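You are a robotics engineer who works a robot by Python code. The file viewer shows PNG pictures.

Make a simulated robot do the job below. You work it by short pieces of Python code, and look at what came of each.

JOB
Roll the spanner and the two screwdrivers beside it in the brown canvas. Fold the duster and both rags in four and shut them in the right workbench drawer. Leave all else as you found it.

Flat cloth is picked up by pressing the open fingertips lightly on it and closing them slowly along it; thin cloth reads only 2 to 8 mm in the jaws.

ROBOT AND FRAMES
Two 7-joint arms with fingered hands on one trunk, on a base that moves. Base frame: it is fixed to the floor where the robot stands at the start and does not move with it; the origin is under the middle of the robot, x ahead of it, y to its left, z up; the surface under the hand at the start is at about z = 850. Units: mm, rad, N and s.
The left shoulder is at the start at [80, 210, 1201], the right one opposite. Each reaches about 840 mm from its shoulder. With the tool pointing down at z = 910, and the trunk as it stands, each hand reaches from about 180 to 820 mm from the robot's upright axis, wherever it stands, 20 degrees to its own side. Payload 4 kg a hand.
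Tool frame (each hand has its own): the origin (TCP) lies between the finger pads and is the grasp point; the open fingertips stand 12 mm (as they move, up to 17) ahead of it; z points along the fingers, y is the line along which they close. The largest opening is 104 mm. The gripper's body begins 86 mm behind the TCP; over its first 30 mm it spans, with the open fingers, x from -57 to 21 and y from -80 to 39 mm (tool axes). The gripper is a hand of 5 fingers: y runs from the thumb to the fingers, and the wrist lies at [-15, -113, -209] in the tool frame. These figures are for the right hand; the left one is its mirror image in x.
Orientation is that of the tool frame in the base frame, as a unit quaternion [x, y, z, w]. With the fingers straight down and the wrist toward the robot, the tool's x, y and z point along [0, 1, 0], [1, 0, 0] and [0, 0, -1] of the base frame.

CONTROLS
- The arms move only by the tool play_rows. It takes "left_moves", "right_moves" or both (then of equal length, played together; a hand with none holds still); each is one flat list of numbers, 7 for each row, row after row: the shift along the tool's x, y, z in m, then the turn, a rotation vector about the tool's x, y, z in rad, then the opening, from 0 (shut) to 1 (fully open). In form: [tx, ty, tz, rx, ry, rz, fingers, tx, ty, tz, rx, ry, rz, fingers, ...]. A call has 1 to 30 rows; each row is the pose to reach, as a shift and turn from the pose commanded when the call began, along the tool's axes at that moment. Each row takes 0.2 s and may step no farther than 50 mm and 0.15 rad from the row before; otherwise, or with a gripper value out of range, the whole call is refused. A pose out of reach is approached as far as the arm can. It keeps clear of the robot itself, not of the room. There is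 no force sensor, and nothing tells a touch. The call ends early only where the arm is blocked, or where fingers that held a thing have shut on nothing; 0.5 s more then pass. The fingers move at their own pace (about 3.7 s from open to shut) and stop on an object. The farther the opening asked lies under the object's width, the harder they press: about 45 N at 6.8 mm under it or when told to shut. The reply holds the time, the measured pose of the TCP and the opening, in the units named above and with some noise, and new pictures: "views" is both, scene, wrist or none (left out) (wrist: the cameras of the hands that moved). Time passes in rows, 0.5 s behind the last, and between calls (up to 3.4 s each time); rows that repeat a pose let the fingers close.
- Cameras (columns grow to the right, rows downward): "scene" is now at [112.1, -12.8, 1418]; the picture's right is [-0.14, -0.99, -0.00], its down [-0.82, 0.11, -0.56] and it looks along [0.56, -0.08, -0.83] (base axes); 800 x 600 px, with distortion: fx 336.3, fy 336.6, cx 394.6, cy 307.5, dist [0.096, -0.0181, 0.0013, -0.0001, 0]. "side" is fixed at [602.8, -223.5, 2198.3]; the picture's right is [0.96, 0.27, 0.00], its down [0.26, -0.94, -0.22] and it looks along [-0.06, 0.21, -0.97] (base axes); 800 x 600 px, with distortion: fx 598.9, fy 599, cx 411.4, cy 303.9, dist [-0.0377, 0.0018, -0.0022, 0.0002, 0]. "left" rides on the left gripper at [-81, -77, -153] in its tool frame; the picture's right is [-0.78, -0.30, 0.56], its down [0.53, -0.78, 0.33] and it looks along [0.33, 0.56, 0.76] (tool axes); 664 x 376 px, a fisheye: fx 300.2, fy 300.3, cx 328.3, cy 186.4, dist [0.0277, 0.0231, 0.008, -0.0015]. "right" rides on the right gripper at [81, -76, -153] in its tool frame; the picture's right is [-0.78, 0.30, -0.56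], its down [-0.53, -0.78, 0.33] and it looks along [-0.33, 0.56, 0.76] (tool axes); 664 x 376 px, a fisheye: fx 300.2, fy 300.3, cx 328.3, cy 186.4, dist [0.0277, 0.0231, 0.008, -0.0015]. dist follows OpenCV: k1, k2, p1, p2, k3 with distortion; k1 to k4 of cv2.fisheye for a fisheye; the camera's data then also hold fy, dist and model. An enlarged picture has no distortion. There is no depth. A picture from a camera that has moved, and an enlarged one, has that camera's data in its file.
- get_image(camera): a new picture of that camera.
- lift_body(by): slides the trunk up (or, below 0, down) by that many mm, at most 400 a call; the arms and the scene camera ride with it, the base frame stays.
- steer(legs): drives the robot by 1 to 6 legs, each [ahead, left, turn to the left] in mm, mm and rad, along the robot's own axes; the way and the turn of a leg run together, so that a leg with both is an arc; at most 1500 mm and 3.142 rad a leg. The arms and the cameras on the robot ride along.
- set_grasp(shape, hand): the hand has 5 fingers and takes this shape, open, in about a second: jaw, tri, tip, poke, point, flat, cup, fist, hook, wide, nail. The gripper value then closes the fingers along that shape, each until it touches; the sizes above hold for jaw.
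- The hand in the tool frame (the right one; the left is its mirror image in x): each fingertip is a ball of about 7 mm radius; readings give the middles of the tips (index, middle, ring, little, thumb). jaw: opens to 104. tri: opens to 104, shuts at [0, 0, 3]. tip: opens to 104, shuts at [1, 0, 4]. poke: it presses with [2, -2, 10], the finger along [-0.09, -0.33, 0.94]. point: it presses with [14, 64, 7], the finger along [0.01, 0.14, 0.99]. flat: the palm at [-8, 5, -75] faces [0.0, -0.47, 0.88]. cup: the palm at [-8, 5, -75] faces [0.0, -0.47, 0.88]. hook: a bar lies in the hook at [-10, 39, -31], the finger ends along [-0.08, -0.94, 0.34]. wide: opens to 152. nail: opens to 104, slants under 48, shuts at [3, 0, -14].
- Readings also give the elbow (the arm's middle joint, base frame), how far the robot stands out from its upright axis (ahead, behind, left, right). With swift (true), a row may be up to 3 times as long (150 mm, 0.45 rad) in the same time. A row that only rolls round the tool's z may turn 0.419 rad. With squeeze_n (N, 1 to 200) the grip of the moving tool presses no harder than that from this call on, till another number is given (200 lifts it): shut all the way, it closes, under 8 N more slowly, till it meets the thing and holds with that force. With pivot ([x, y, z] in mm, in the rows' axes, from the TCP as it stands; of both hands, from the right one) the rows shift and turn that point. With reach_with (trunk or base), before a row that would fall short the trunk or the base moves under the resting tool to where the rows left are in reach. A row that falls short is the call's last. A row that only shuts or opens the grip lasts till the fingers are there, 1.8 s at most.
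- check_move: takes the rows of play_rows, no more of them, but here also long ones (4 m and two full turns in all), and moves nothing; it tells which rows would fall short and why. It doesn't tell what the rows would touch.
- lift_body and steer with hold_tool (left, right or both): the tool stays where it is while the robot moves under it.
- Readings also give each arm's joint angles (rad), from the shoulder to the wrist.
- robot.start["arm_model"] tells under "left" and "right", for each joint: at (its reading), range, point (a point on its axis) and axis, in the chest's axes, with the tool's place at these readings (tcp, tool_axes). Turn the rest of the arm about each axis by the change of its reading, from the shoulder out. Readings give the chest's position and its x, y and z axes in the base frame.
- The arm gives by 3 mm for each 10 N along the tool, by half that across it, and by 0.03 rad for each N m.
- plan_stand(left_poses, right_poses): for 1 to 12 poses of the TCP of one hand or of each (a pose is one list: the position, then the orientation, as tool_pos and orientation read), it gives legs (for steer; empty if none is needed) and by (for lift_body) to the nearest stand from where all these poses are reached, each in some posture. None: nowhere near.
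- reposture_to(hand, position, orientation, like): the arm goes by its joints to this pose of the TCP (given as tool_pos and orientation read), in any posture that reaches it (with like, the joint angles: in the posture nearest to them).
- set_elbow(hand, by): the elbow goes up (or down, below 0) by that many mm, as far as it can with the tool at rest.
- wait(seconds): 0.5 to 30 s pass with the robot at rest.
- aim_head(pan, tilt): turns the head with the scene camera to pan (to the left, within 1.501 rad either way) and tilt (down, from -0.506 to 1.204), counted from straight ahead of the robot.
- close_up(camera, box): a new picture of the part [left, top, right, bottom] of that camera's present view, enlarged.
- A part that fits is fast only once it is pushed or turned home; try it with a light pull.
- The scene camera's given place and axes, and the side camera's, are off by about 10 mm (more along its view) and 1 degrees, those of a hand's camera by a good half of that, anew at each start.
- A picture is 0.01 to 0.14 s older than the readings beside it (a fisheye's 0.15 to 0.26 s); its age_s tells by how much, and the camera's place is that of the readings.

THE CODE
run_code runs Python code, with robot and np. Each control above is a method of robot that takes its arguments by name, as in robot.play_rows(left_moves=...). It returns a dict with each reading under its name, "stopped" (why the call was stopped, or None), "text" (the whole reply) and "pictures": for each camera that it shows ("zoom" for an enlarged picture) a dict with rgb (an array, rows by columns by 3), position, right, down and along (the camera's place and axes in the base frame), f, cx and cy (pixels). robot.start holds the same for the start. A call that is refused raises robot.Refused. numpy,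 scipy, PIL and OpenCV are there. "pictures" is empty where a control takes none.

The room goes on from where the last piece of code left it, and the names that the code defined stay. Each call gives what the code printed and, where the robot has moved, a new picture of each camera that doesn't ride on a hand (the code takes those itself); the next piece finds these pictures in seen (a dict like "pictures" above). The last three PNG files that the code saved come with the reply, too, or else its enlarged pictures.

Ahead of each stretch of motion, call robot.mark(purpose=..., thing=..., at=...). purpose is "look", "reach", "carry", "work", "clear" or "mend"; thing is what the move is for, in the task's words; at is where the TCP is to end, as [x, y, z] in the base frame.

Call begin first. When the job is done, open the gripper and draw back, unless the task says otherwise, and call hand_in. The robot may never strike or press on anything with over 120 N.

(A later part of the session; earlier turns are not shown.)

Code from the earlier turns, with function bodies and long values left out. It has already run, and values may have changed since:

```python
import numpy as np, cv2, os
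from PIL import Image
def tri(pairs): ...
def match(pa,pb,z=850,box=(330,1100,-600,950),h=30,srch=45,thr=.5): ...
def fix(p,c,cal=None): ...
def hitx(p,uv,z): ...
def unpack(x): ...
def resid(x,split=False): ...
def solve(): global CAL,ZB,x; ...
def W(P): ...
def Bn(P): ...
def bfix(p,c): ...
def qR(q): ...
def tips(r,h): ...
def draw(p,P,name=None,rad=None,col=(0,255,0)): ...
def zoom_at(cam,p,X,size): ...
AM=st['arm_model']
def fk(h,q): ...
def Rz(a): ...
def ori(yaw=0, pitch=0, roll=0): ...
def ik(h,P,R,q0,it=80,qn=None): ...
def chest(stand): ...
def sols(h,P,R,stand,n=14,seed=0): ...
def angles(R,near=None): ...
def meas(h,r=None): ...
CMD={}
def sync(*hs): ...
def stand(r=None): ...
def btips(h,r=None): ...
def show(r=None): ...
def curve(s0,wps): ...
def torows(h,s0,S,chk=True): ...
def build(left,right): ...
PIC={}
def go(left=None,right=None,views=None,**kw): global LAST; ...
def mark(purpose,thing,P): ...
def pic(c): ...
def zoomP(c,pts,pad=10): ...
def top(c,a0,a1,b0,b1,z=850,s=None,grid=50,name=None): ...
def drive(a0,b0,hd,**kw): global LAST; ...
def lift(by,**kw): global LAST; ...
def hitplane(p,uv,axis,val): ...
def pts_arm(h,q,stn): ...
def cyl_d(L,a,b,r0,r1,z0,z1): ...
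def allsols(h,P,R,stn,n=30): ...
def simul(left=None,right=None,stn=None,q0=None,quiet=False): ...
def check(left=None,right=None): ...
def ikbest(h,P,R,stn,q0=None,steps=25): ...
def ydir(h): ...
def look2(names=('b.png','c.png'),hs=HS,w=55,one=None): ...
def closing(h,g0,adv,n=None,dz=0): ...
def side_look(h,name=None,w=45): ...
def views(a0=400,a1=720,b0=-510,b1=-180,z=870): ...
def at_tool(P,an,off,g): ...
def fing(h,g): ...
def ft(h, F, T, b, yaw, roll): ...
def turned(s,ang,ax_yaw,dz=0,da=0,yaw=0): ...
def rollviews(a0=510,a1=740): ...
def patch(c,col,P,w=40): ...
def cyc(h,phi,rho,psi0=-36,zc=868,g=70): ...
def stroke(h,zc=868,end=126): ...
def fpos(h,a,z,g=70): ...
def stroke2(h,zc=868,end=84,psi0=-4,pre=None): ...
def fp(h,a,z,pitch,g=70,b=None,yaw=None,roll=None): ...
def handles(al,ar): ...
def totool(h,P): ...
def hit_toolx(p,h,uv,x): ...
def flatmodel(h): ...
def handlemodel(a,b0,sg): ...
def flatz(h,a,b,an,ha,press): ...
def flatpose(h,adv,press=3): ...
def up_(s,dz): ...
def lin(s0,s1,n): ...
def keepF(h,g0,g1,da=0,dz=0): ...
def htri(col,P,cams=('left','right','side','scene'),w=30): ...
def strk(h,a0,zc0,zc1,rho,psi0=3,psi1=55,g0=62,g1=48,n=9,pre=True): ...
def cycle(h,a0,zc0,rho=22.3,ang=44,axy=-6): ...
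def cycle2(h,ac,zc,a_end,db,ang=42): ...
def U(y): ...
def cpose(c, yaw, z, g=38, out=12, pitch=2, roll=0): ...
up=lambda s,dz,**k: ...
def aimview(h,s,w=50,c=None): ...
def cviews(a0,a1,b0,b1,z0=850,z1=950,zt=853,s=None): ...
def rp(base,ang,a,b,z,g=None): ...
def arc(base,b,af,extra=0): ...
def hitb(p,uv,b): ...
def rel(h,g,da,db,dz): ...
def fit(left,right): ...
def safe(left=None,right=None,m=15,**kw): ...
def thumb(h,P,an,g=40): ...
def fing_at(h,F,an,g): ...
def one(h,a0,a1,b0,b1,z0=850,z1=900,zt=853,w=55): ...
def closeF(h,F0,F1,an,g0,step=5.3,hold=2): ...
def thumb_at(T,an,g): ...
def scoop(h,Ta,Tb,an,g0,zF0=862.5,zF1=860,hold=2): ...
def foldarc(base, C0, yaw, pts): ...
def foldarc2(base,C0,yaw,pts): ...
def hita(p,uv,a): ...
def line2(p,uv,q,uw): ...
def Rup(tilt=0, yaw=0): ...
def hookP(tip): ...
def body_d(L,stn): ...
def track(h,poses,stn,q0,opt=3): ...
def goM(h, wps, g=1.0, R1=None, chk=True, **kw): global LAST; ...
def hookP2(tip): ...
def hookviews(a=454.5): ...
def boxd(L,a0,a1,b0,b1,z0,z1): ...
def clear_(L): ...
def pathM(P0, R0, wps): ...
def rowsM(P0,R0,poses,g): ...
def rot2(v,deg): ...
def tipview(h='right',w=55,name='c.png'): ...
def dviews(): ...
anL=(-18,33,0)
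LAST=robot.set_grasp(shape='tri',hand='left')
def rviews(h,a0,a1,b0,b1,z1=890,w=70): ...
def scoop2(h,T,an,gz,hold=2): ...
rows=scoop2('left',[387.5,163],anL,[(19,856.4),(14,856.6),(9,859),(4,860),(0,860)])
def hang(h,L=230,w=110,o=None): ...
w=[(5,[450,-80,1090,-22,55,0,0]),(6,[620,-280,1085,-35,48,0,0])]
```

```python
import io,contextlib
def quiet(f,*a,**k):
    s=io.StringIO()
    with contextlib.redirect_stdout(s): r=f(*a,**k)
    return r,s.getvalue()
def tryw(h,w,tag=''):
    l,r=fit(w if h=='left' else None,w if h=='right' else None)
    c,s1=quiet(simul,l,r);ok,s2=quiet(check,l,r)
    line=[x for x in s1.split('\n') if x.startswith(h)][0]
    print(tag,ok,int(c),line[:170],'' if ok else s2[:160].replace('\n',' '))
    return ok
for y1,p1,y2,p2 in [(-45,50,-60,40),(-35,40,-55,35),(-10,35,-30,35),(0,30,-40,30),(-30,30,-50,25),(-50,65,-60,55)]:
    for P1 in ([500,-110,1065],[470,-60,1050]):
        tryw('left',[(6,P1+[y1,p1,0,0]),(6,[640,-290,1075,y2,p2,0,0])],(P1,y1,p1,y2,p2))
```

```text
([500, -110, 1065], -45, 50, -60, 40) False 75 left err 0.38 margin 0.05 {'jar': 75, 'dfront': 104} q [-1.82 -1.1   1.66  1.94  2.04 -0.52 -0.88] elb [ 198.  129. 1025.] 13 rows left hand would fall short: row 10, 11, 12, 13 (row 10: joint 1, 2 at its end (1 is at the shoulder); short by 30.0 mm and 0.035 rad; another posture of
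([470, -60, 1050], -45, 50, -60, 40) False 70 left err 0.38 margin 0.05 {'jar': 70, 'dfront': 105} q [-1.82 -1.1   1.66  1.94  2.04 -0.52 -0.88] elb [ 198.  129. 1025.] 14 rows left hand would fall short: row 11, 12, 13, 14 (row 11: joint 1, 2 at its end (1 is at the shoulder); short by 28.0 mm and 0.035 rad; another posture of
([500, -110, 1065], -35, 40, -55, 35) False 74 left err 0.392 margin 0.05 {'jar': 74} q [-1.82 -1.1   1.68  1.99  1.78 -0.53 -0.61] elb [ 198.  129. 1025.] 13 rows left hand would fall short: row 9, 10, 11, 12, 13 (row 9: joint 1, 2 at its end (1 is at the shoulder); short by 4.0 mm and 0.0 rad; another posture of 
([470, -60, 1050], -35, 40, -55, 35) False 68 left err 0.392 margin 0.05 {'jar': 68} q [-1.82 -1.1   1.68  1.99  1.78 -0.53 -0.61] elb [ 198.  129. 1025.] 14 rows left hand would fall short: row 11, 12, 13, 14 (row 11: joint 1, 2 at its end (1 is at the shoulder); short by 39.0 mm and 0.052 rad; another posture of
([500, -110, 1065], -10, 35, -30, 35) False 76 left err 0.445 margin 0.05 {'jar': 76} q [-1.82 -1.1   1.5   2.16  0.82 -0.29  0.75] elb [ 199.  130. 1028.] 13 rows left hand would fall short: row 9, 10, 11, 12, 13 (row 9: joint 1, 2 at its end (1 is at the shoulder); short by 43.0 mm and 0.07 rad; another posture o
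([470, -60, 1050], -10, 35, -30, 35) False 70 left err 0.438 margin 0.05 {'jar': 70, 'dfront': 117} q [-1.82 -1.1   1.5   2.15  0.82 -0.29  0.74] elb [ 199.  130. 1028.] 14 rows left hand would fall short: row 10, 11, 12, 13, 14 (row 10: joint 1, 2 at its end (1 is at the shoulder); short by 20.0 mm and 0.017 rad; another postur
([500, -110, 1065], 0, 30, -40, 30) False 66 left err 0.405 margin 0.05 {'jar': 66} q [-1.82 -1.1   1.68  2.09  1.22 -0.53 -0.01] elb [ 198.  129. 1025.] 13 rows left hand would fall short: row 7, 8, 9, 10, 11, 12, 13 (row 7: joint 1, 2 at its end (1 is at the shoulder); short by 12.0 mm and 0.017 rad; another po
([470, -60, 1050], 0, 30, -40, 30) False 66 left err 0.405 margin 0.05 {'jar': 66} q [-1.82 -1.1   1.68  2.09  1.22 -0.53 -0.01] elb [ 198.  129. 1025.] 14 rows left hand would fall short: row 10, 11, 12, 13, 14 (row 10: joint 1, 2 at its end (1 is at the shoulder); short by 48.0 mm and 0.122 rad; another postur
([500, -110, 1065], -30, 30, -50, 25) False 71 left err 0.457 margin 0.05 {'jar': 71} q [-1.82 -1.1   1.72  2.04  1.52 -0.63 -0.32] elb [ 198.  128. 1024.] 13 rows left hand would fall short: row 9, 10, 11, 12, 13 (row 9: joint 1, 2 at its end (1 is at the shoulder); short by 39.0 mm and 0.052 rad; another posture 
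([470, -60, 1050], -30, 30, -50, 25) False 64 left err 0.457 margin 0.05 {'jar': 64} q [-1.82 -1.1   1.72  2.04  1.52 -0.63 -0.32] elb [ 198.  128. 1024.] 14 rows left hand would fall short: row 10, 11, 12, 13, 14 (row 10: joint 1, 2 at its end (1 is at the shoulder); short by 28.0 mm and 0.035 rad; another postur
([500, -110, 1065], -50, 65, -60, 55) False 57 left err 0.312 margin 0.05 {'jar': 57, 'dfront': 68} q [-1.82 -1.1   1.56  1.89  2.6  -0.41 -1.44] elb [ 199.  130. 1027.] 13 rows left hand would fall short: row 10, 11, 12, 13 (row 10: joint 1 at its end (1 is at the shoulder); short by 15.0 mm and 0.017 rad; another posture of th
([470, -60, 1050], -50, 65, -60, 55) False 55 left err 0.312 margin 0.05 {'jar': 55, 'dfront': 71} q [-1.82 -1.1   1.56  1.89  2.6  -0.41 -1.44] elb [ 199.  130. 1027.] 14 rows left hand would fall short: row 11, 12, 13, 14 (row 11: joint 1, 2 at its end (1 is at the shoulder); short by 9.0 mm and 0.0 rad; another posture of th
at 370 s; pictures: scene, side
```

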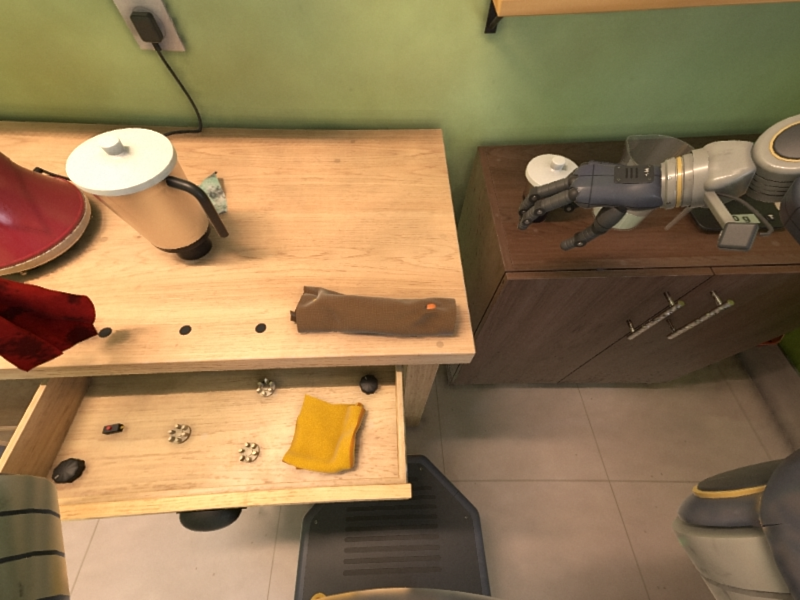

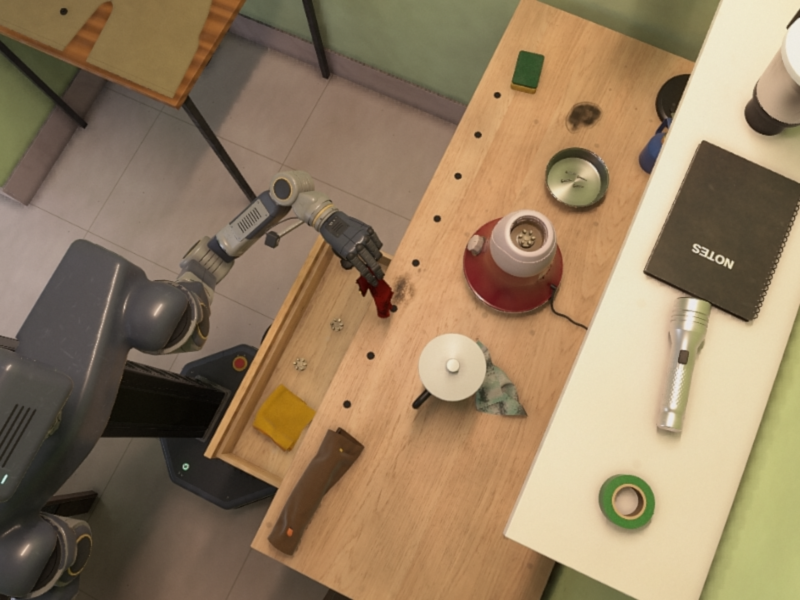

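```python
def selfm(h,s,q0,stn=None,N=40,step=.12):
    stn=stn or stand();c,Rc=chest(stn);Pl=Rc.T@(np.array(s[:3])-c);Rl=Rc.T@ori(*s[3:6]);lo,hi=np.array(AM[h]['range']).T;out=[]
    q00,e=ik(h,Pl,Rl,q0)
    for sg in (-1,1):
        q=q00.copy();pv=None;o=[]
        for k in range(N):
            p,Rr,pts,axs=fk(h,q);J=np.vstack([np.cross(axs,p-pts).T/300,axs.T]);nv=np.linalg.svd(J)[2][-1]
            if pv is None: nv=nv*np.sign(nv[0])*sg
            elif nv@pv<0: nv=-nv
            pv=nv;qn,e=ik(h,Pl,Rl,q+nv*step,it=30)
            if e>2e-3 or np.linalg.norm(qn-q)<.02: break
            q=qn;o.append((q.copy(),pts_arm(h,q,stn)[5,:3]))
        out=o[::-1]+[(q00,pts_arm(h,q00,stn)[5,:3])] if sg<0 else out+o
    return out
qL=np.array(LAST['left_joint angles'])
for s in (CMD['left'],[470,-20,1065,-18,52,0],[500,-110,1070,-20,50,0]):
    print(np.round(s))
    for q,e in selfm('left',s,qL)[::4]: print('  ',q.round(2),e.round())
```

```text
[ 420.  110. 1065.  -18.   52.    0.    0.]
   [-1.23 -0.58  2.52  1.81  1.87 -1.45 -0.89] [ 91.   3. 903.]
   [-1.02 -0.7   2.21  1.81  2.03 -1.29 -0.95] [ 42.  15. 926.]
   [-0.88 -0.89  1.93  1.81  2.24 -1.11 -1.08] [ -9.  30. 969.]
   [-0.81 -1.1   1.73  1.81  2.51 -0.95 -1.26] [ -45.   45. 1024.]
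[ 470  -20 1065  -18   52    0]
   [-1.46 -0.25  2.52  2.22  1.51 -1.35 -0.7 ] [134. -77. 868.]
   [-1.16 -0.34  2.18  2.22  1.57 -1.23 -0.7 ] [102. -59. 876.]
   [-0.95 -0.53  1.88  2.22  1.68 -1.03 -0.71] [ 52. -28. 900.]
   [-0.86 -0.79  1.67  2.22  1.86 -0.76 -0.78] [ -1.  13. 950.]
   [-0.85 -1.04  1.54  2.22  2.12 -0.54 -0.94] [ -33.   47. 1010.]
[ 500 -110 1070  -20   50    0]
   [-1.82 -0.16  2.51  2.38  1.15 -1.25 -0.52] [ 148. -101.  864.]
   [-1.56 -0.2   2.24  2.38  1.17 -1.19 -0.49] [136. -86. 867.]
   [-1.29 -0.34  1.91  2.38  1.2  -1.05 -0.43] [108. -50. 878.]
   [-1.16 -0.61  1.68  2.38  1.24 -0.79 -0.31] [ 66.  12. 915.]
   [-1.14 -0.91  1.54  2.38  1.22 -0.5  -0.14] [ 34.  73. 980.]
at 370 s; pictures: none, as the robot has not moved
```

```python
def jpath(h,q0,q1,stn=None,n=25):
    stn=stn or stand();c,Rc=chest(stn);worst={};Ps=[];bd=1e9
    for t in np.linspace(0,1,n):
        q=q0+(q1-q0)*t;L=pts_arm(h,q,stn);p,R,_,_=fk(h,q);Ps.append(np.r_[Rc@p+c,angles(Rc@R)]);bd=min(bd,body_d(L,stn))
        for k,v in clear_(L).items(): worst[k]=min(worst.get(k,1e9),v)
    return np.array(Ps),{k:int(v) for k,v in worst.items() if v<150},int(bd)
for P,an in (([600,-290,1095],(-40,45,0)),([560,-260,1100],(-30,50,0)),([620,-300,1090],(-55,35,0))):
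    r=sols('left',P,ori(*an),stand(),n=30)
    r=sorted(r,key=lambda x:np.linalg.norm(x[1]-qL))
    for x in [y for y in r if y[0]>.2][:2]:
        Ps,wo,bd=jpath('left',qL,x[1]);print(P,an,x[0],x[1],x[2],wo,bd);print(Ps[::4].round().tolist())
```

```text
[600, -290, 1095] (-40, 45, 0) 0.43 [-0.72  0.78  0.9   2.03  0.48 -1.57 -0.78] [ 294. -281.  942.] {'jar': 20, 'bench': 62, 'roll': 64, 'dfront': 24, 'dside': 111} 98
[[420.0, 113.0, 1064.0, -18.0, 52.0, -0.0], [451.0, 48.0, 966.0, -11.0, 45.0, -14.0], [484.0, -41.0, 913.0, -13.0, 40.0, -21.0], [519.0, -135.0, 906.0, -19.0, 38.0, -23.0], [552.0, -213.0, 940.0, -26.0, 39.0, -20.0], [580.0, -267.0, 1006.0, -34.0, 42.0, -12.0], [599.0, -292.0, 1095.0, -40.0, 45.0, 0.0]]
[600, -290, 1095] (-40, 45, 0) 0.48 [-0.62  0.71  0.77  2.03  0.54 -1.53 -0.69] [ 294. -254.  927.] {'jar': 21, 'bench': 61, 'roll': 65, 'dfront': 23, 'dside': 118} 100
[[420.0, 113.0, 1064.0, -18.0, 52.0, -0.0], [450.0, 48.0, 966.0, -10.0, 44.0, -15.0], [482.0, -42.0, 913.0, -11.0, 39.0, -23.0], [516.0, -135.0, 907.0, -17.0, 38.0, -25.0], [549.0, -213.0, 942.0, -25.0, 39.0, -22.0], [579.0, -266.0, 1007.0, -33.0, 42.0, -14.0], [599.0, -291.0, 1095.0, -40.0, 45.0, -0.0]]
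[560, -260, 1100] (-30, 50, 0) 0.29 [-0.9   0.64  1.07  2.28  0.46 -1.45 -0.72] [ 244. -282.  918.] {'jar': 27, 'bench': 93, 'roll': 95, 'dfront': 26, 'dside': 104} 92
[[420.0, 113.0, 1064.0, -18.0, 52.0, -0.0], [454.0, 46.0, 982.0, -15.0, 45.0, -9.0], [485.0, -36.0, 938.0, -17.0, 41.0, -13.0], [513.0, -118.0, 934.0, -21.0, 39.0, -14.0], [536.0, -187.0, 964.0, -26.0, 41.0, -11.0], [554.0, -235.0, 1022.0, -29.0, 44.0, -6.0], [561.0, -258.0, 1100.0, -30.0, 50.0, 0.0]]
[560, -260, 1100] (-30, 50, 0) 0.29 [-0.88  0.62  1.04  2.28  0.47 -1.44 -0.69] [ 244. -274.  913.] {'jar': 27, 'bench': 93, 'roll': 95, 'dfront': 26, 'dside': 105} 94
[[420.0, 113.0, 1064.0, -18.0, 52.0, -0.0], [454.0, 46.0, 982.0, -14.0, 45.0, -10.0], [484.0, -37.0, 938.0, -16.0, 40.0, -14.0], [512.0, -119.0, 934.0, -21.0, 39.0, -14.0], [536.0, -188.0, 964.0, -25.0, 40.0, -12.0], [553.0, -236.0, 1022.0, -28.0, 44.0, -6.0], [560.0, -259.0, 1100.0, -29.0, 50.0, -0.0]]
[620, -300, 1090] (-55, 35, 0) 0.24 [-0.37  0.9   0.57  1.72  0.63 -1.77 -0.75] [ 356. -227.  963.] {'jar': 24, 'bench': 29, 'roll': 40, 'dfront': 22, 'dside': 128} 101
[[420.0, 113.0, 1064.0, -18.0, 52.0, -0.0], [444.0, 46.0, 948.0, -7.0, 44.0, -21.0], [477.0, -56.0, 889.0, -8.0, 38.0, -33.0], [517.0, -161.0, 890.0, -16.0, 38.0, -38.0], [558.0, -243.0, 936.0, -29.0, 40.0, -33.0], [593.0, -290.0, 1007.0, -44.0, 40.0, -19.0], [620.0, -299.0, 1091.0, -55.0, 35.0, 0.0]]
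[620, -300, 1090] (-55, 35, 0) 0.68 [ 0.37  0.85 -0.42  1.72  1.12 -1.33 -0.39] [348. -51. 952.] {'jar': 13, 'bench': 41, 'roll': 68, 'dfront': 19} 104
[[420.0, 113.0, 1064.0, -18.0, 52.0, -0.0], [444.0, 35.0, 949.0, 3.0, 44.0, -33.0], [491.0, -78.0, 918.0, 7.0, 40.0, -52.0], [544.0, -181.0, 962.0, 1.0, 43.0, -60.0], [582.0, -254.0, 1034.0, -15.0, 49.0, -51.0], [602.0, -296.0, 1086.0, -39.0, 48.0, -26.0], [621.0, -298.0, 1088.0, -55.0, 35.0, -0.0]]
at 370 s; pictures: none, as the robot has not moved
```

```python
st0=stand()
def qhold(h,stn,q,s,stn0=None,n=10):
    stn0=stn0 or stand()
    for t in np.linspace(0,1,n+1)[1:]:
        s_=tuple(np.array(stn0)*(1-t)+np.array(stn)*t);c,Rc=chest(s_);q,e=ik(h,Rc.T@(np.array(s[:3])-c),Rc.T@ori(*s[3:6]),q)
    return q,e
qR_=np.array(LAST['right_joint angles'])
for dz in (60,100,150,200):
    st=st0[:3]+(st0[3]+dz,);q1,e=qhold('left',st,qL,CMD['left'])
    for P1,y1,p1 in (([460,-90,1065],-18,50),([430,-120,1085],-10,50),([480,-100,1065],0,45),([420,-150,1090],-30,55)):
        w=[(7,P1+[y1,p1,0,0]),(8,[630,-300,1085,-40,42,0,0])]
        c,s=quiet(simul,w,None,stn=st,q0={'left':q1})
        print(dz,P1,y1,p1,s.split('\n')[0][:150])
```

```text
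60 [460, -90, 1065] -18 50 left err 0.0 margin 0.16 {'jar': 100, 'dfront': 80} q [-0.94  0.92  1.29  1.88  0.35 -1.51 -1.14] elb [ 274. -335. 1036.]
60 [430, -120, 1085] -10 50 left err 0.08 margin 0.05 {'dfront': 81} q [-0.99  1.33  1.62  1.88  0.05 -1.59 -1.55] elb [ 294. -389. 1152.]
60 [480, -100, 1065] 0 45 left err 0.009 margin 0.05 {'jar': 93, 'dfront': 88} q [-0.98  1.13  1.47  1.88  0.2  -1.57 -1.35] elb [ 284. -371. 1093.]
60 [420, -150, 1090] -30 55 left err 0.0 margin 0.05 {'dfront': 91} q [-0.89  0.81  1.18  1.88  0.43 -1.46 -1.04] elb [ 271. -311. 1011.]
100 [460, -90, 1065] -18 50 left err 0.0 margin 0.08 {'jar': 100} q [-1.01  0.99  1.52  1.84  0.34 -1.5  -1.37] elb [ 267. -359. 1099.]
100 [430, -120, 1085] -10 50 left err 0.123 margin 0.05 {} q [-0.99  1.31  1.75  1.84  0.11 -1.57 -1.67] elb [ 294. -388. 1189.]
100 [480, -100, 1065] 0 45 left err 0.0 margin 0.14 {'jar': 93, 'dfront': 119} q [-1.    1.21  1.68  1.84  0.19 -1.55 -1.57] elb [ 285. -383. 1159.]
100 [420, -150, 1090] -30 55 left err 0.005 margin 0.05 {} q [-0.98  0.79  1.34  1.84  0.48 -1.42 -1.18] elb [ 253. -320. 1049.]
150 [460, -90, 1065] -18 50 left err 0.0 margin 0.05 {'jar': 100} q [-1.03  1.04  1.73  1.77  0.36 -1.48 -1.58] elb [ 267. -368. 1163.]
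150 [430, -120, 1085] -10 50 left err 0.363 margin 0.05 {} q [-0.95  1.31  1.93  1.77  0.14 -1.55 -1.86] elb [ 304. -384. 1244.]
150 [480, -100, 1065] 0 45 left err 0.005 margin 0.05 {'jar': 93} q [-1.    1.18  1.84  1.77  0.25 -1.52 -1.73] elb [ 287. -381. 1205.]
150 [420, -150, 1090] -30 55 left err 0.057 margin 0.05 {} q [-1.05  0.86  1.59  1.77  0.49 -1.4  -1.42] elb [ 246. -342. 1117.]
200 [460, -90, 1065] -18 50 left err 0.0 margin 0.05 {'jar': 100} q [-1.01  1.04  1.88  1.67  0.4  -1.46 -1.76] elb [ 273. -367. 1217.]
200 [430, -120, 1085] -10 50 left err 0.384 margin 0.05 {} q [-1.06  0.88  1.76  1.67  0.52 -1.39 -1.62] elb [ 248. -349. 1176.]
200 [480, -100, 1065] 0 45 left err 0.171 margin 0.05 {'jar': 93} q [-1.01  1.04  1.88  1.67  0.4  -1.46 -1.77] elb [ 273. -367. 1217.]
200 [420, -150, 1090] -30 55 left err 0.096 margin 0.05 {} q [-1.05  0.94  1.8   1.67  0.48 -1.41 -1.67] elb [ 257. -357. 1191.]
at 370 s; pictures: none, as the robot has not moved
```

```python
lift(70)
for P1,y1,p1 in (([460,-90,1065],-18,50),([470,-60,1060],-20,48),([490,-100,1062],-25,48),([480,-80,1060],-35,52)):
    tryw('left',[(7,P1+[y1,p1,0,0]),(7,[630,-300,1085,-42,44,0,0])],(P1,y1,p1))
```

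```text
t 371.6 stopped None stand [  73.3 -345.9   -0.2 1233.2]
  left cmd [ 423.   110.7 1133.4  -17.8   51.8   -0.3    0. ] meas [ 423.   110.7 1133.4  -17.8   51.8   -0.3    2.2] elb [ 43.  14. 997.] q [-1.03 -0.7   2.21  1.79  2.03 -1.29 -0.96]
  right cmd [ 552.  -600.  1032.9   69.7   21.8    0.3   66. ] meas [ 552.  -600.  1032.9   69.7   21.8    0.3   64.5] elb [ 209. -839. 1150.] q [ 1.29  1.3  -1.44  1.47  2.22 -1.21 -1.21]
([460, -90, 1065], -18, 50) True 90 left err 0.0 margin 0.13 {'jar': 100, 'dfront': 90} q [-0.94  0.92  1.37  1.85  0.42 -1.53 -1.23] elb [ 275. -338. 1049.] 
([470, -60, 1060], -20, 48) True 81 left err 0.0 margin 0.23 {'jar': 81, 'dfront': 93} q [-0.89  0.79  1.23  1.85  0.51 -1.47 -1.11] elb [ 268. -309. 1018.] 
([490, -100, 1062], -25, 48) True 81 left err 0.0 margin 0.33 {'jar': 81, 'dfront': 91} q [-0.85  0.71  1.13  1.85  0.57 -1.42 -1.03] elb [ 264. -289. 1001.] 
([480, -80, 1060], -35, 52) False 78 left err 0.294 margin 0.05 {'jar': 78, 'dfront': 115} q [-1.82 -0.74  1.59  1.97  1.29 -0.51 -0.41] elb [ 183.   66. 1011.] 15 rows left hand would fall short: row 13, 14, 15 (row 13: joint 1 at its end (1 is at the shoulder); short by 30.0 mm and 0.017 rad; another posture of the ar
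at 372 s; pictures: scene, side
```

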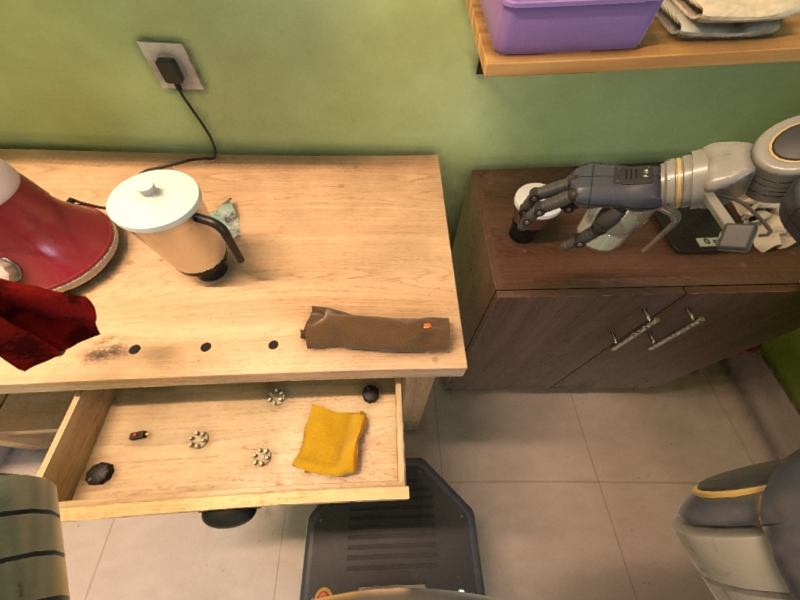

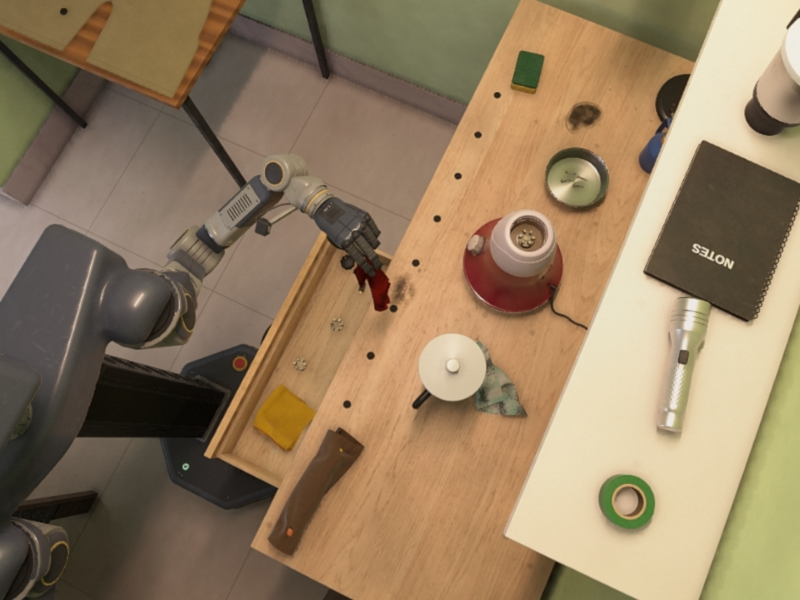

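```python
w=[(7,[475,-65,1064,-21,48,0,0]),(3,[545,-170,1092,-30,46,0,0]),(4,[630,-300,1095,-42,44,0,0])]
safe(left=w,m=15)
hang('left',w=80)
```

```text
left err 0.0 margin 0.31 {'jar': 81, 'dfront': 96} q [-0.77  0.67  1.02  1.86  0.59 -1.4  -0.95] elb [ 267. -272.  992.]
right err 0 margin 0.58 {} q [ 1.29  1.3  -1.44  1.47  2.22 -1.21 -1.21] elb [ 210. -837. 1151.]
arm-arm 249
15 rows in reach
["left joints allow a turn about the tool's z of: [3.316, -2.793]"]
t 375.3 stopped None stand [  74.3 -347.4   -0.2 1232.6]
  left cmd [ 630. -300. 1095.  -42.   44.    0.    0.] meas [ 629.7 -301.  1095.6  -41.7   43.9    0.1    2.4] elb [ 266. -270.  989.] q [-0.77  0.66  1.    1.88  0.6  -1.4  -0.94]
  right cmd [ 552.  -600.  1032.9   69.7   21.8    0.3   66. ] meas [ 551.7 -600.9 1033.4   69.8   22.     0.2   64.5] elb [ 208. -840. 1150.] q [ 1.3   1.3  -1.44  1.48  2.22 -1.21 -1.21]
at 376 s; pictures: scene, side, a.png, b.png, c.png
```

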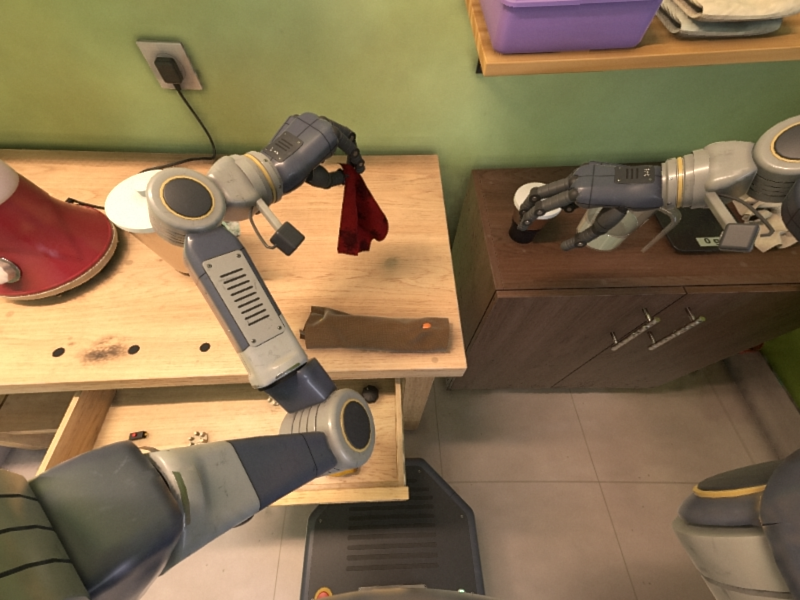

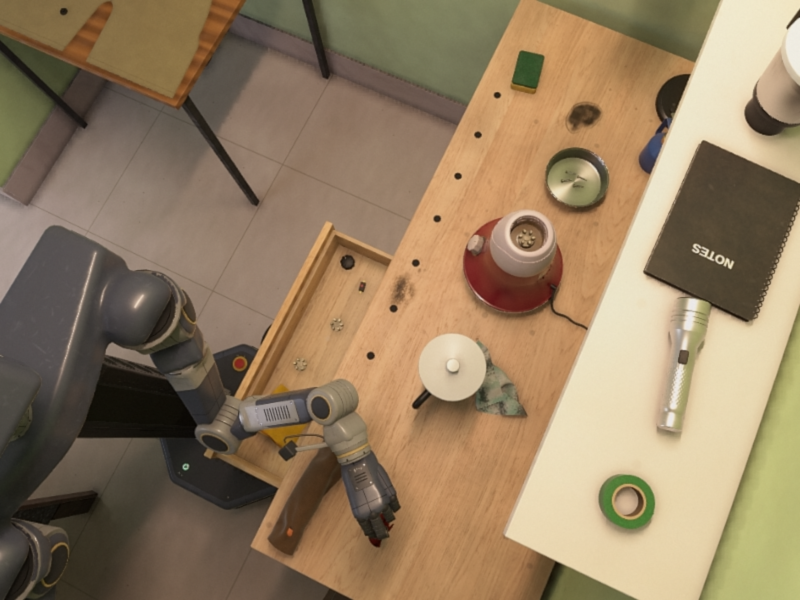

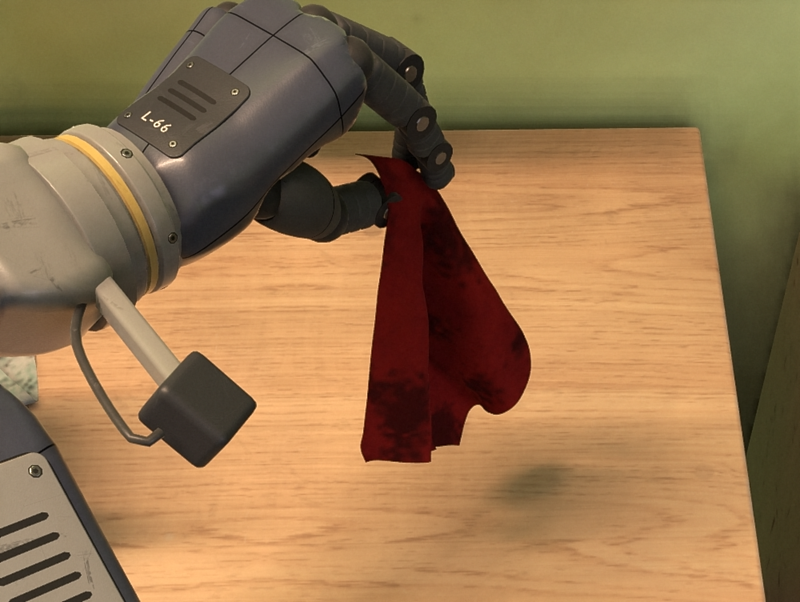

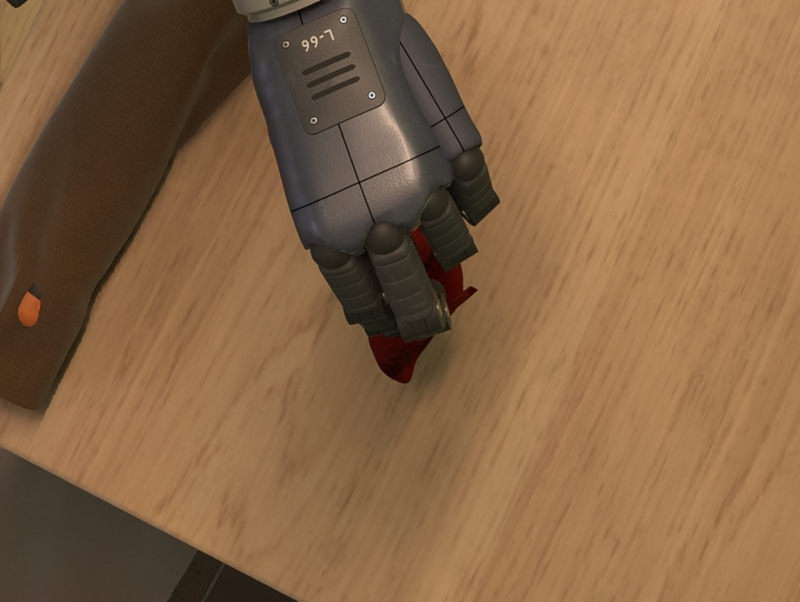

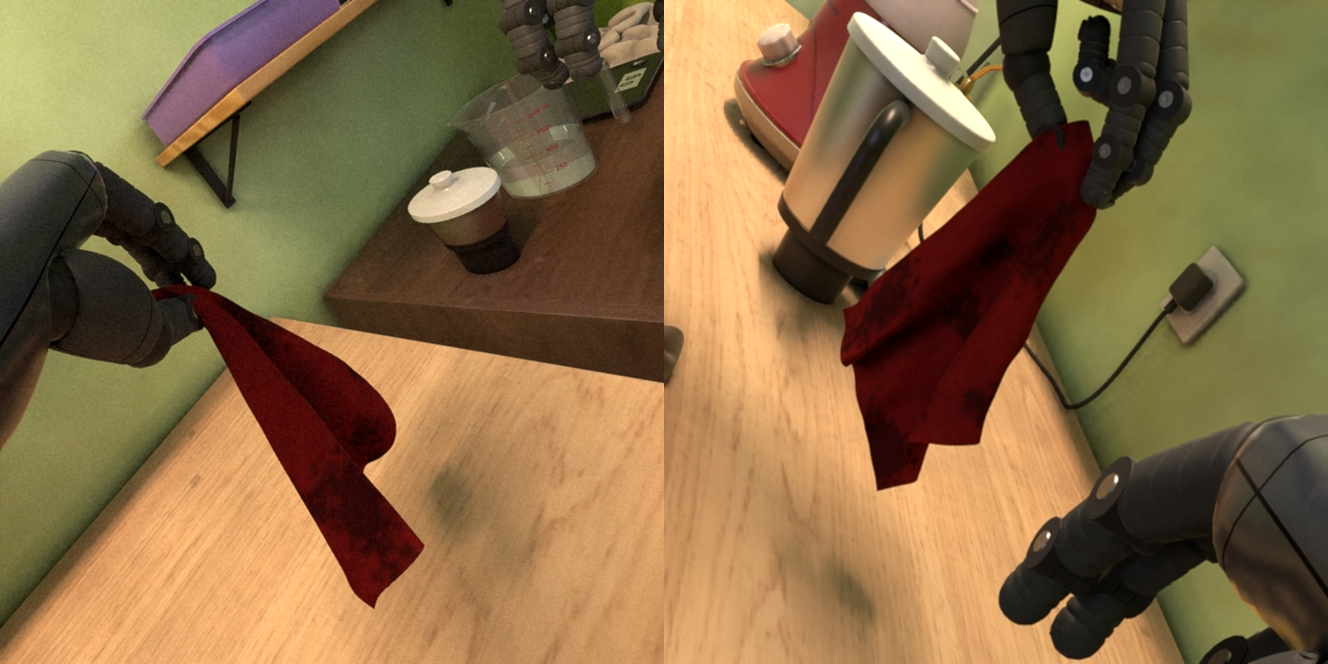

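```python
c=btips('left')[[0,1,4]].mean(0);box=[c+[i,j,k] for i in(-45,45) for j in(-45,45) for k in(-205,15)]
def bright(im,g=.55,k=1.25): return np.clip((im.astype(float)/255)**g*255*k,0,255).astype(np.uint8)
Z={cam:zoomP(cam,box,2) for cam in('scene','left','right')}
for cam,n in zip(Z,'abc'): Image.fromarray(bright(Z[cam]['rgb'],.6,1.15)).save(n+'.png')
print(c,[Z[k]['position'] for k in Z])
```

```text
[ 632.67 -302.64 1094.9 ] [array([ 190.63, -348.31, 1439.31]), array([ 450.33, -248.92, 1152.92]), array([ 434.54, -694.25, 1139.99])]
at 377 s; pictures: a.png, b.png, c.png
```

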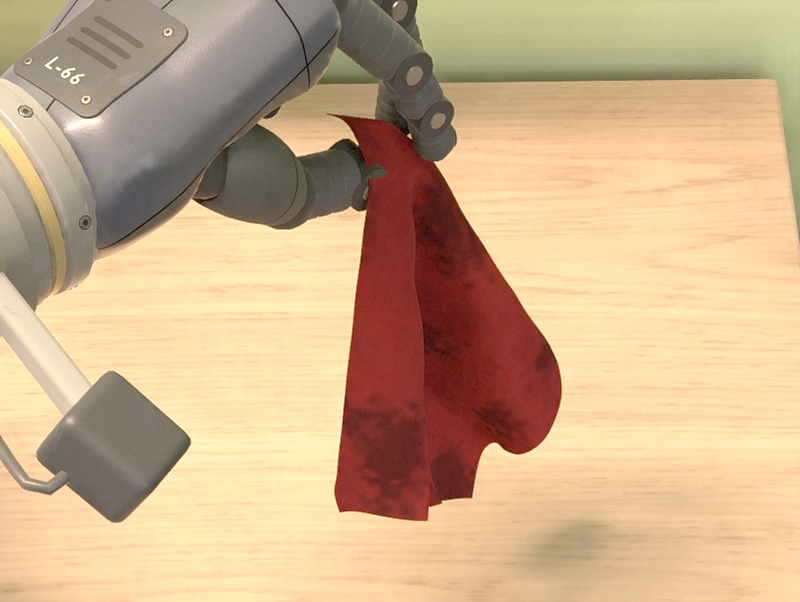

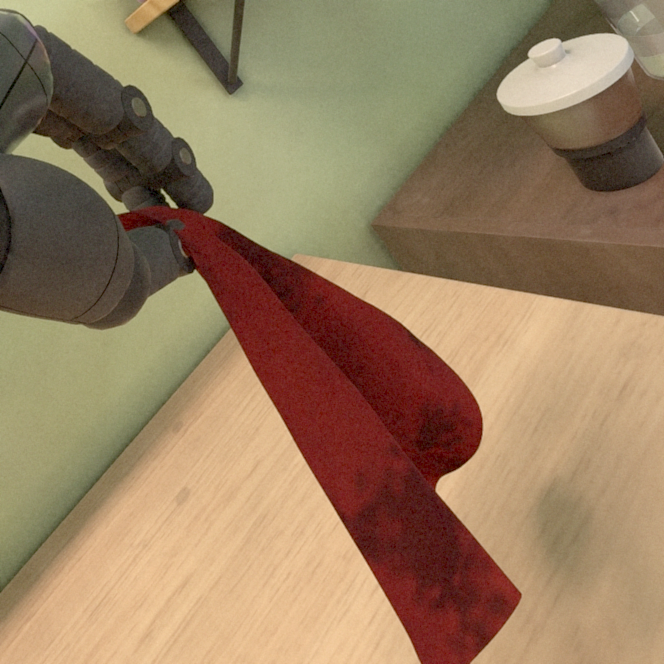

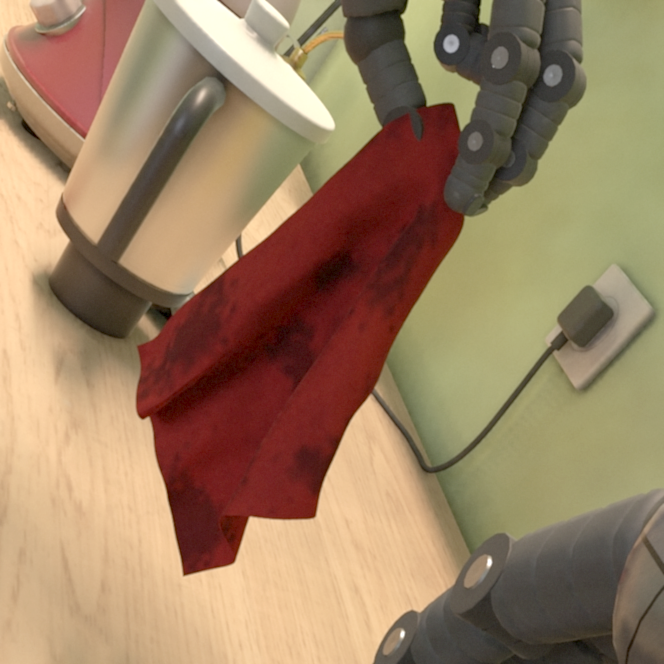

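```python
S_,L_,R_=Z['scene'],Z['left'],Z['right']
for n,a,b,c_ in [('B',(328,114),None,(453,103)),('D',(336,492),None,(138,346)),('D2',(340,511),None,(138,346)),('D3',(340,511),None,(137,405)),('f1',(428,520),(521,596),(143,418)),('tip',(440,503),None,(184,574)),('t2',(472,497),None,(233,563)),('t2b',(472,497),None,(184,574)),('bulge',(520,454),(470,458),(225,514)),('bulge2',(556,420),(482,430),(315,517)),('notch',(492,443),None,(247,518))]:
    print(n,tri([(p,u) for p,u in((S_,a),(L_,b),(R_,c_)) if u]))
```

```text
B (array([ 621.8, -278.9, 1112. ]), [0.4, 0.4])
D (array([ 582.8, -262.7,  960.7]), [3.2, 3.2])
D2 (array([ 579.4, -264. ,  958.9]), [0.6, 0.6])
D3 (array([ 597. , -259.9,  933.6]), [1.6, 1.6])
f1 (array([ 585.1, -298.2,  945.8]), [1.3, 0.8, 2.1])
tip (array([ 646.5, -297.3,  882.5]), [2.1, 2.1])
t2 (array([ 645.1, -314.2,  904.4]), [12.5, 12.5])
t2b (array([ 639. , -313.1,  893.5]), [0.8, 0.8])
bulge (array([ 624.4, -334.2,  941.3]), [3.2, 2.2, 2.6])
bulge2 (array([ 634.7, -348.9,  955.5]), [6.3, 17.2, 21.5])
notch (array([ 636.5, -324.7,  938.9]), [4.6, 4.6])
at 377 s; pictures: none, as the robot has not moved
```

```python
for y in (10,25,40,50):
    w=[(8,[660,-440,1085,y,44,0,0]),(3,[665,-470,1040,y,44,0,0]),(6,[690,-400,940,y,42,0,0]),(4,[695,-360,890,y-10,40,0,0])]
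    wr=[(8,[560,-680,930,70,25,0,50]),(3,[560,-680,930,70,25,0,50]),(6,[560,-680,930,70,25,0,50]),(4,[560,-680,930,70,25,0,50])]
    l,r=fit(w,wr);print(y);simul(l,r);check(l,r)
```

```text
10
left err 0.0 margin 0.29 {'bench': 57, 'roll': 27, 'dside': 85} q [-1.37  0.81  1.58  1.26 -1.72 -0.03  0.88] elb [ 177. -354. 1027.]
right err 0.0 margin 0.56 {'cup': 104} q [ 1.27  1.13 -1.47  1.05  2.23 -1.39 -1.62] elb [ 213. -820. 1103.]
arm-arm 81
22 rows in reach
25
left err 0.0 margin 0.28 {'bench': 57, 'roll': 27, 'dside': 85} q [-1.29  0.71  1.19  1.09 -2.01 -0.57  1.46] elb [ 188. -324. 1001.]
right err 0.0 margin 0.56 {'cup': 104} q [ 1.27  1.13 -1.47  1.05  2.23 -1.39 -1.62] elb [ 213. -820. 1103.]
arm-arm 60
24 rows in reach
40
left err 0.0 margin 0.26 {'bench': 57, 'roll': 31, 'dside': 85} q [-1.16  0.84  1.1   0.81 -2.19 -0.94  1.67] elb [ 222. -343. 1026.]
right err 0.0 margin 0.56 {'cup': 104} q [ 1.27  1.13 -1.47  1.05  2.23 -1.39 -1.62] elb [ 213. -820. 1103.]
arm-arm 52
27 rows in reach
50
left err 0.073 margin 0.05 {'bench': 57, 'roll': 35, 'dside': 85} q [-1.02  0.94  0.97  0.53 -2.19 -1.22  1.79] elb [ 262. -345. 1046.]
right err 0.0 margin 0.56 {'cup': 104} q [ 1.27  1.13 -1.47  1.05  2.23 -1.39 -1.62] elb [ 213. -820. 1103.]
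arm-arm 55
29 rows left hand would fall short: row 18, 19, 20, 21, 22, 23, 24, 25 (row 18: joint 4 at its end (1 is at the shoulder); short by 22.0 mm and 0.0 rad; another posture of the arm reaches the last pose; with reach_with the robot looks for a place from which the rows are in reach)
left fingertips at the last pose, as now bent (base frame): [[641.0, -466.0, 891.0], [631.0, -452.0, 893.0], [579.0, -465.0, 937.0], [569.0, -457.0, 941.0], [628.0, -465.0, 885.0]]
right fingertips at the last pose, as now bent (base frame): [[459.0, -720.0, 945.0], [475.0, -729.0, 945.0], [457.0, -796.0, 979.0], [465.0, -805.0, 985.0], [432.0, -789.0, 912.0]]
at 377 s; pictures: scene, side
```

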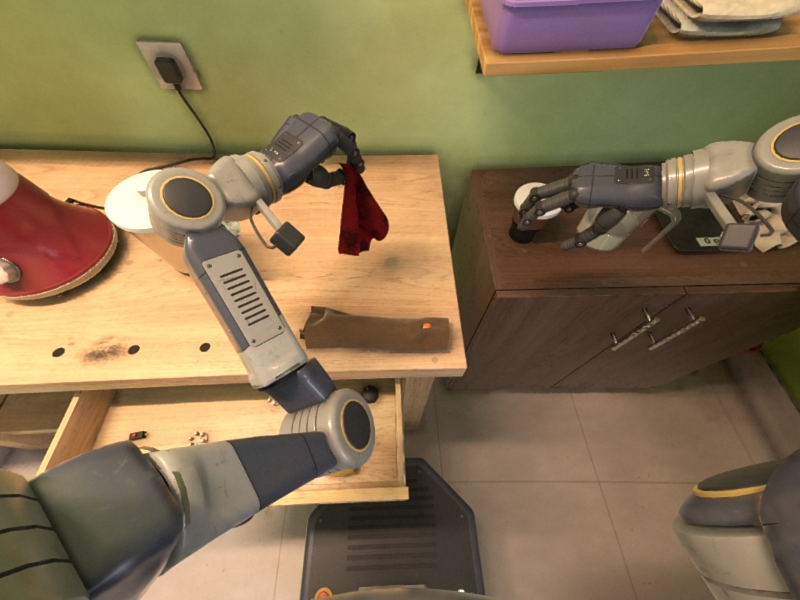

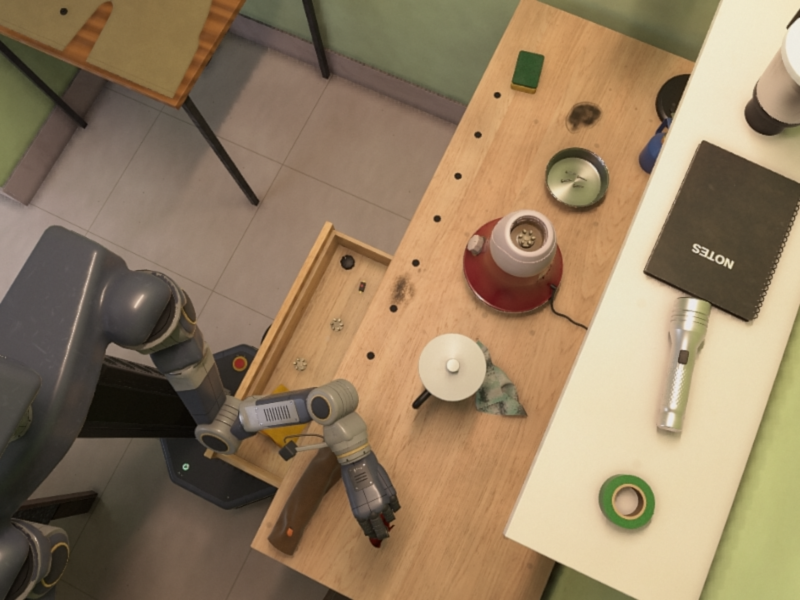

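```python
w=[(10,[680,-490,1080,28,44,0,0]),(5,[685,-520,975,30,44,0,0])]
wr=[(10,[500,-720,930,62,28,0,50]),(5,[500,-720,905,62,30,0,50])]
mark('work','red rag',[690,-372,893])
safe(w,wr,m=15)
hang('left',w=80)
```

```text
left err 0.043 margin 0.05 {} q [-1.    1.23  0.89  0.08 -2.32 -1.4   1.84] elb [ 289. -380. 1122.]
right err 0.0 margin 0.3 {} q [ 1.55  1.01 -1.52  1.13  2.23 -1.41 -1.7 ] elb [ 136. -810. 1074.]
arm-arm 67
17 rows left hand would fall short: row 16, 17 (row 16: joint 4 at its end (1 is at the shoulder); short by 14.0 mm and 0.0 rad; the last pose is in reach with the trunk moved by -150.0 mm; with reach_with the robot looks for a place from which the rows are in reach)
left fingertips at the last pose, as now bent (base frame): [[605.0, -625.0, 976.0], [598.0, -609.0, 978.0], [542.0, -614.0, 1019.0], [533.0, -605.0, 1022.0], [593.0, -621.0, 969.0]]
right fingertips at the last pose, as now bent (base frame): [[398.0, -754.0, 923.0], [413.0, -764.0, 923.0], [384.0, -830.0, 951.0], [391.0, -841.0, 956.0], [364.0, -815.0, 884.0]]
Traceback (most recent call last):
  File "code203", line 4, in <module>
    safe(w,wr,m=15)
    ~~~~^^^^^^^^^^^
  File "code116", line 21, in safe
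    raise RuntimeError('not played: clearance %d reach %s'%(c,ok))
RuntimeError: not played: clearance 67 reach False
at 377 s; pictures: scene, side
```

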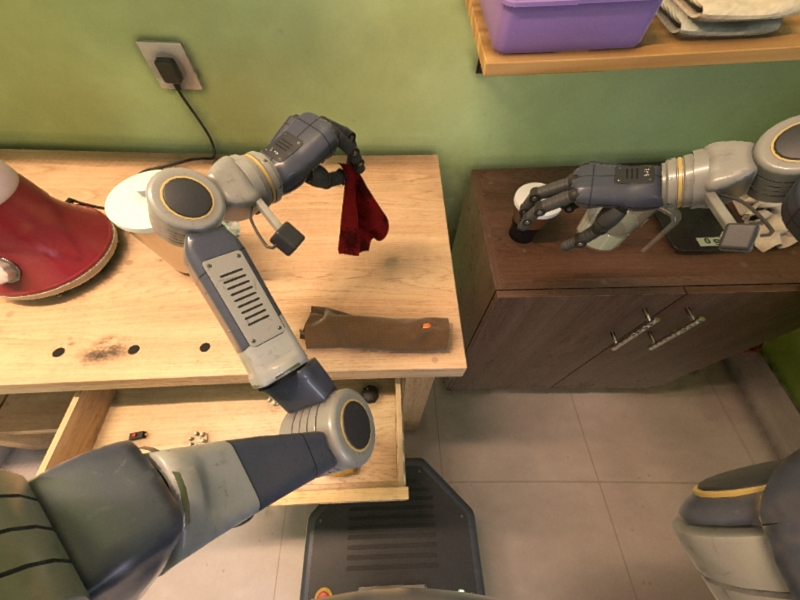

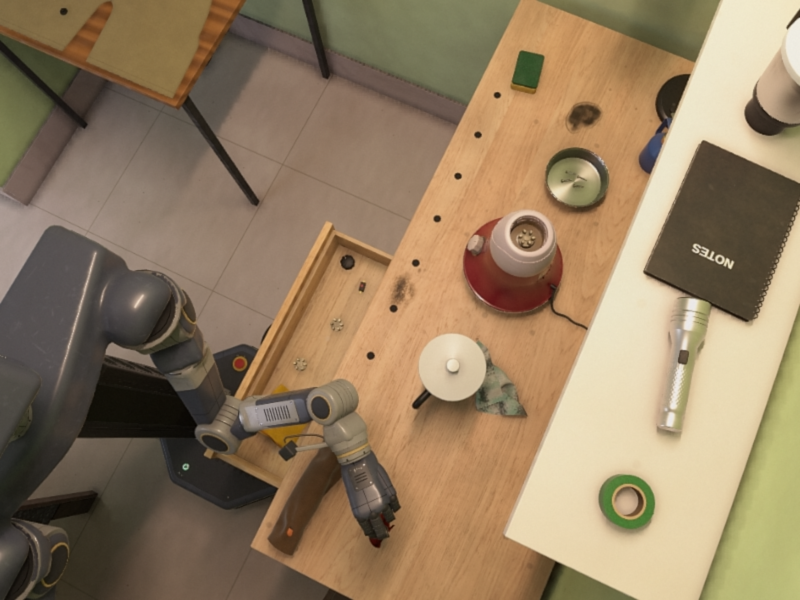

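```python
mark('carry','red rag',[660,-385,1095])
drive(105,-430,0)
w=[(10,[680,-495,1080,28,44,0,0]),(5,[685,-520,975,30,44,0,0])]
wr=[(10,[530,-730,940,58,28,0,50]),(5,[520,-730,905,58,30,0,50])]
mark('work','red rag',[690,-372,893])
safe(w,wr,m=15)
hang('left',w=80)
```

```text
t 378.4 stopped None stand [ 104.5 -430.3    0.1 1232.6]
  left cmd [ 659.4 -381.6 1095.1  -42.1   43.9    0.2    0. ] meas [ 659.4 -381.6 1095.1  -42.1   43.9    0.2    2.4] elb [ 297. -351.  989.] q [-0.76  0.66  1.    1.88  0.6  -1.41 -0.94]
  right cmd [ 582.8 -681.2 1033.3   70.1   21.9    0.3   66. ] meas [ 582.8 -681.2 1033.3   70.1   21.9    0.3   64.8] elb [ 240. -921. 1150.] q [ 1.3   1.3  -1.44  1.48  2.22 -1.21 -1.2 ]
, 1150.0]
trunk travel left (down, up): [-608.0, 232.0]
robot x, y, heading: [31.9, -438.1, -0.154]
stands out: [580.0, 270.0, 300.0, 560.0]
chest position: [36.8, -441.3, 1232.6]
chest axes: [[0.9879, -0.155, -0.0025], [0.155, 0.9879, 0.0019], [0.0021, -0.0023, 1.0]]
head pan, tilt: [-0.002, 1.051]
left err 0.0 margin 0.26 {'roll': 116} q [-1.31  0.98  1.05  0.82 -2.24 -1.14  1.59] elb [ 228. -458. 1057.]
right err 0.0 margin 0.15 {} q [ 1.72  0.93 -1.66  1.48  2.13 -1.16 -1.54] elb [ 128. -875. 1056.]
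arm-arm 61
17 rows in reach
["left joints allow a turn about the tool's z of: [0.698, -0.524]", "right joints allow a turn about the tool's z of: [1.396, -2.094]"]
t 383.2 stopped None stand [ 103.5 -430.4    0.1 1233.3]
  left cmd [ 685. -520.  975.   30.   44.    0.    0.] meas [ 684.9 -519.7  974.7   30.1   44.1    0.1    2.4] elb [ 228. -454. 1053.] q [-1.31  0.96  1.02  0.83 -2.21 -1.15  1.58]
  right cmd [ 520. -730.  905.   58.   30.    0.   50.] meas [ 520.8 -728.6  905.7   58.    29.9   -0.1   49.7] elb [ 125. -873. 1055.] q [ 1.72  0.93 -1.66  1.49  2.11 -1.16 -1.52]
at 383 s; pictures: scene, side, a.png, b.png, c.png
```

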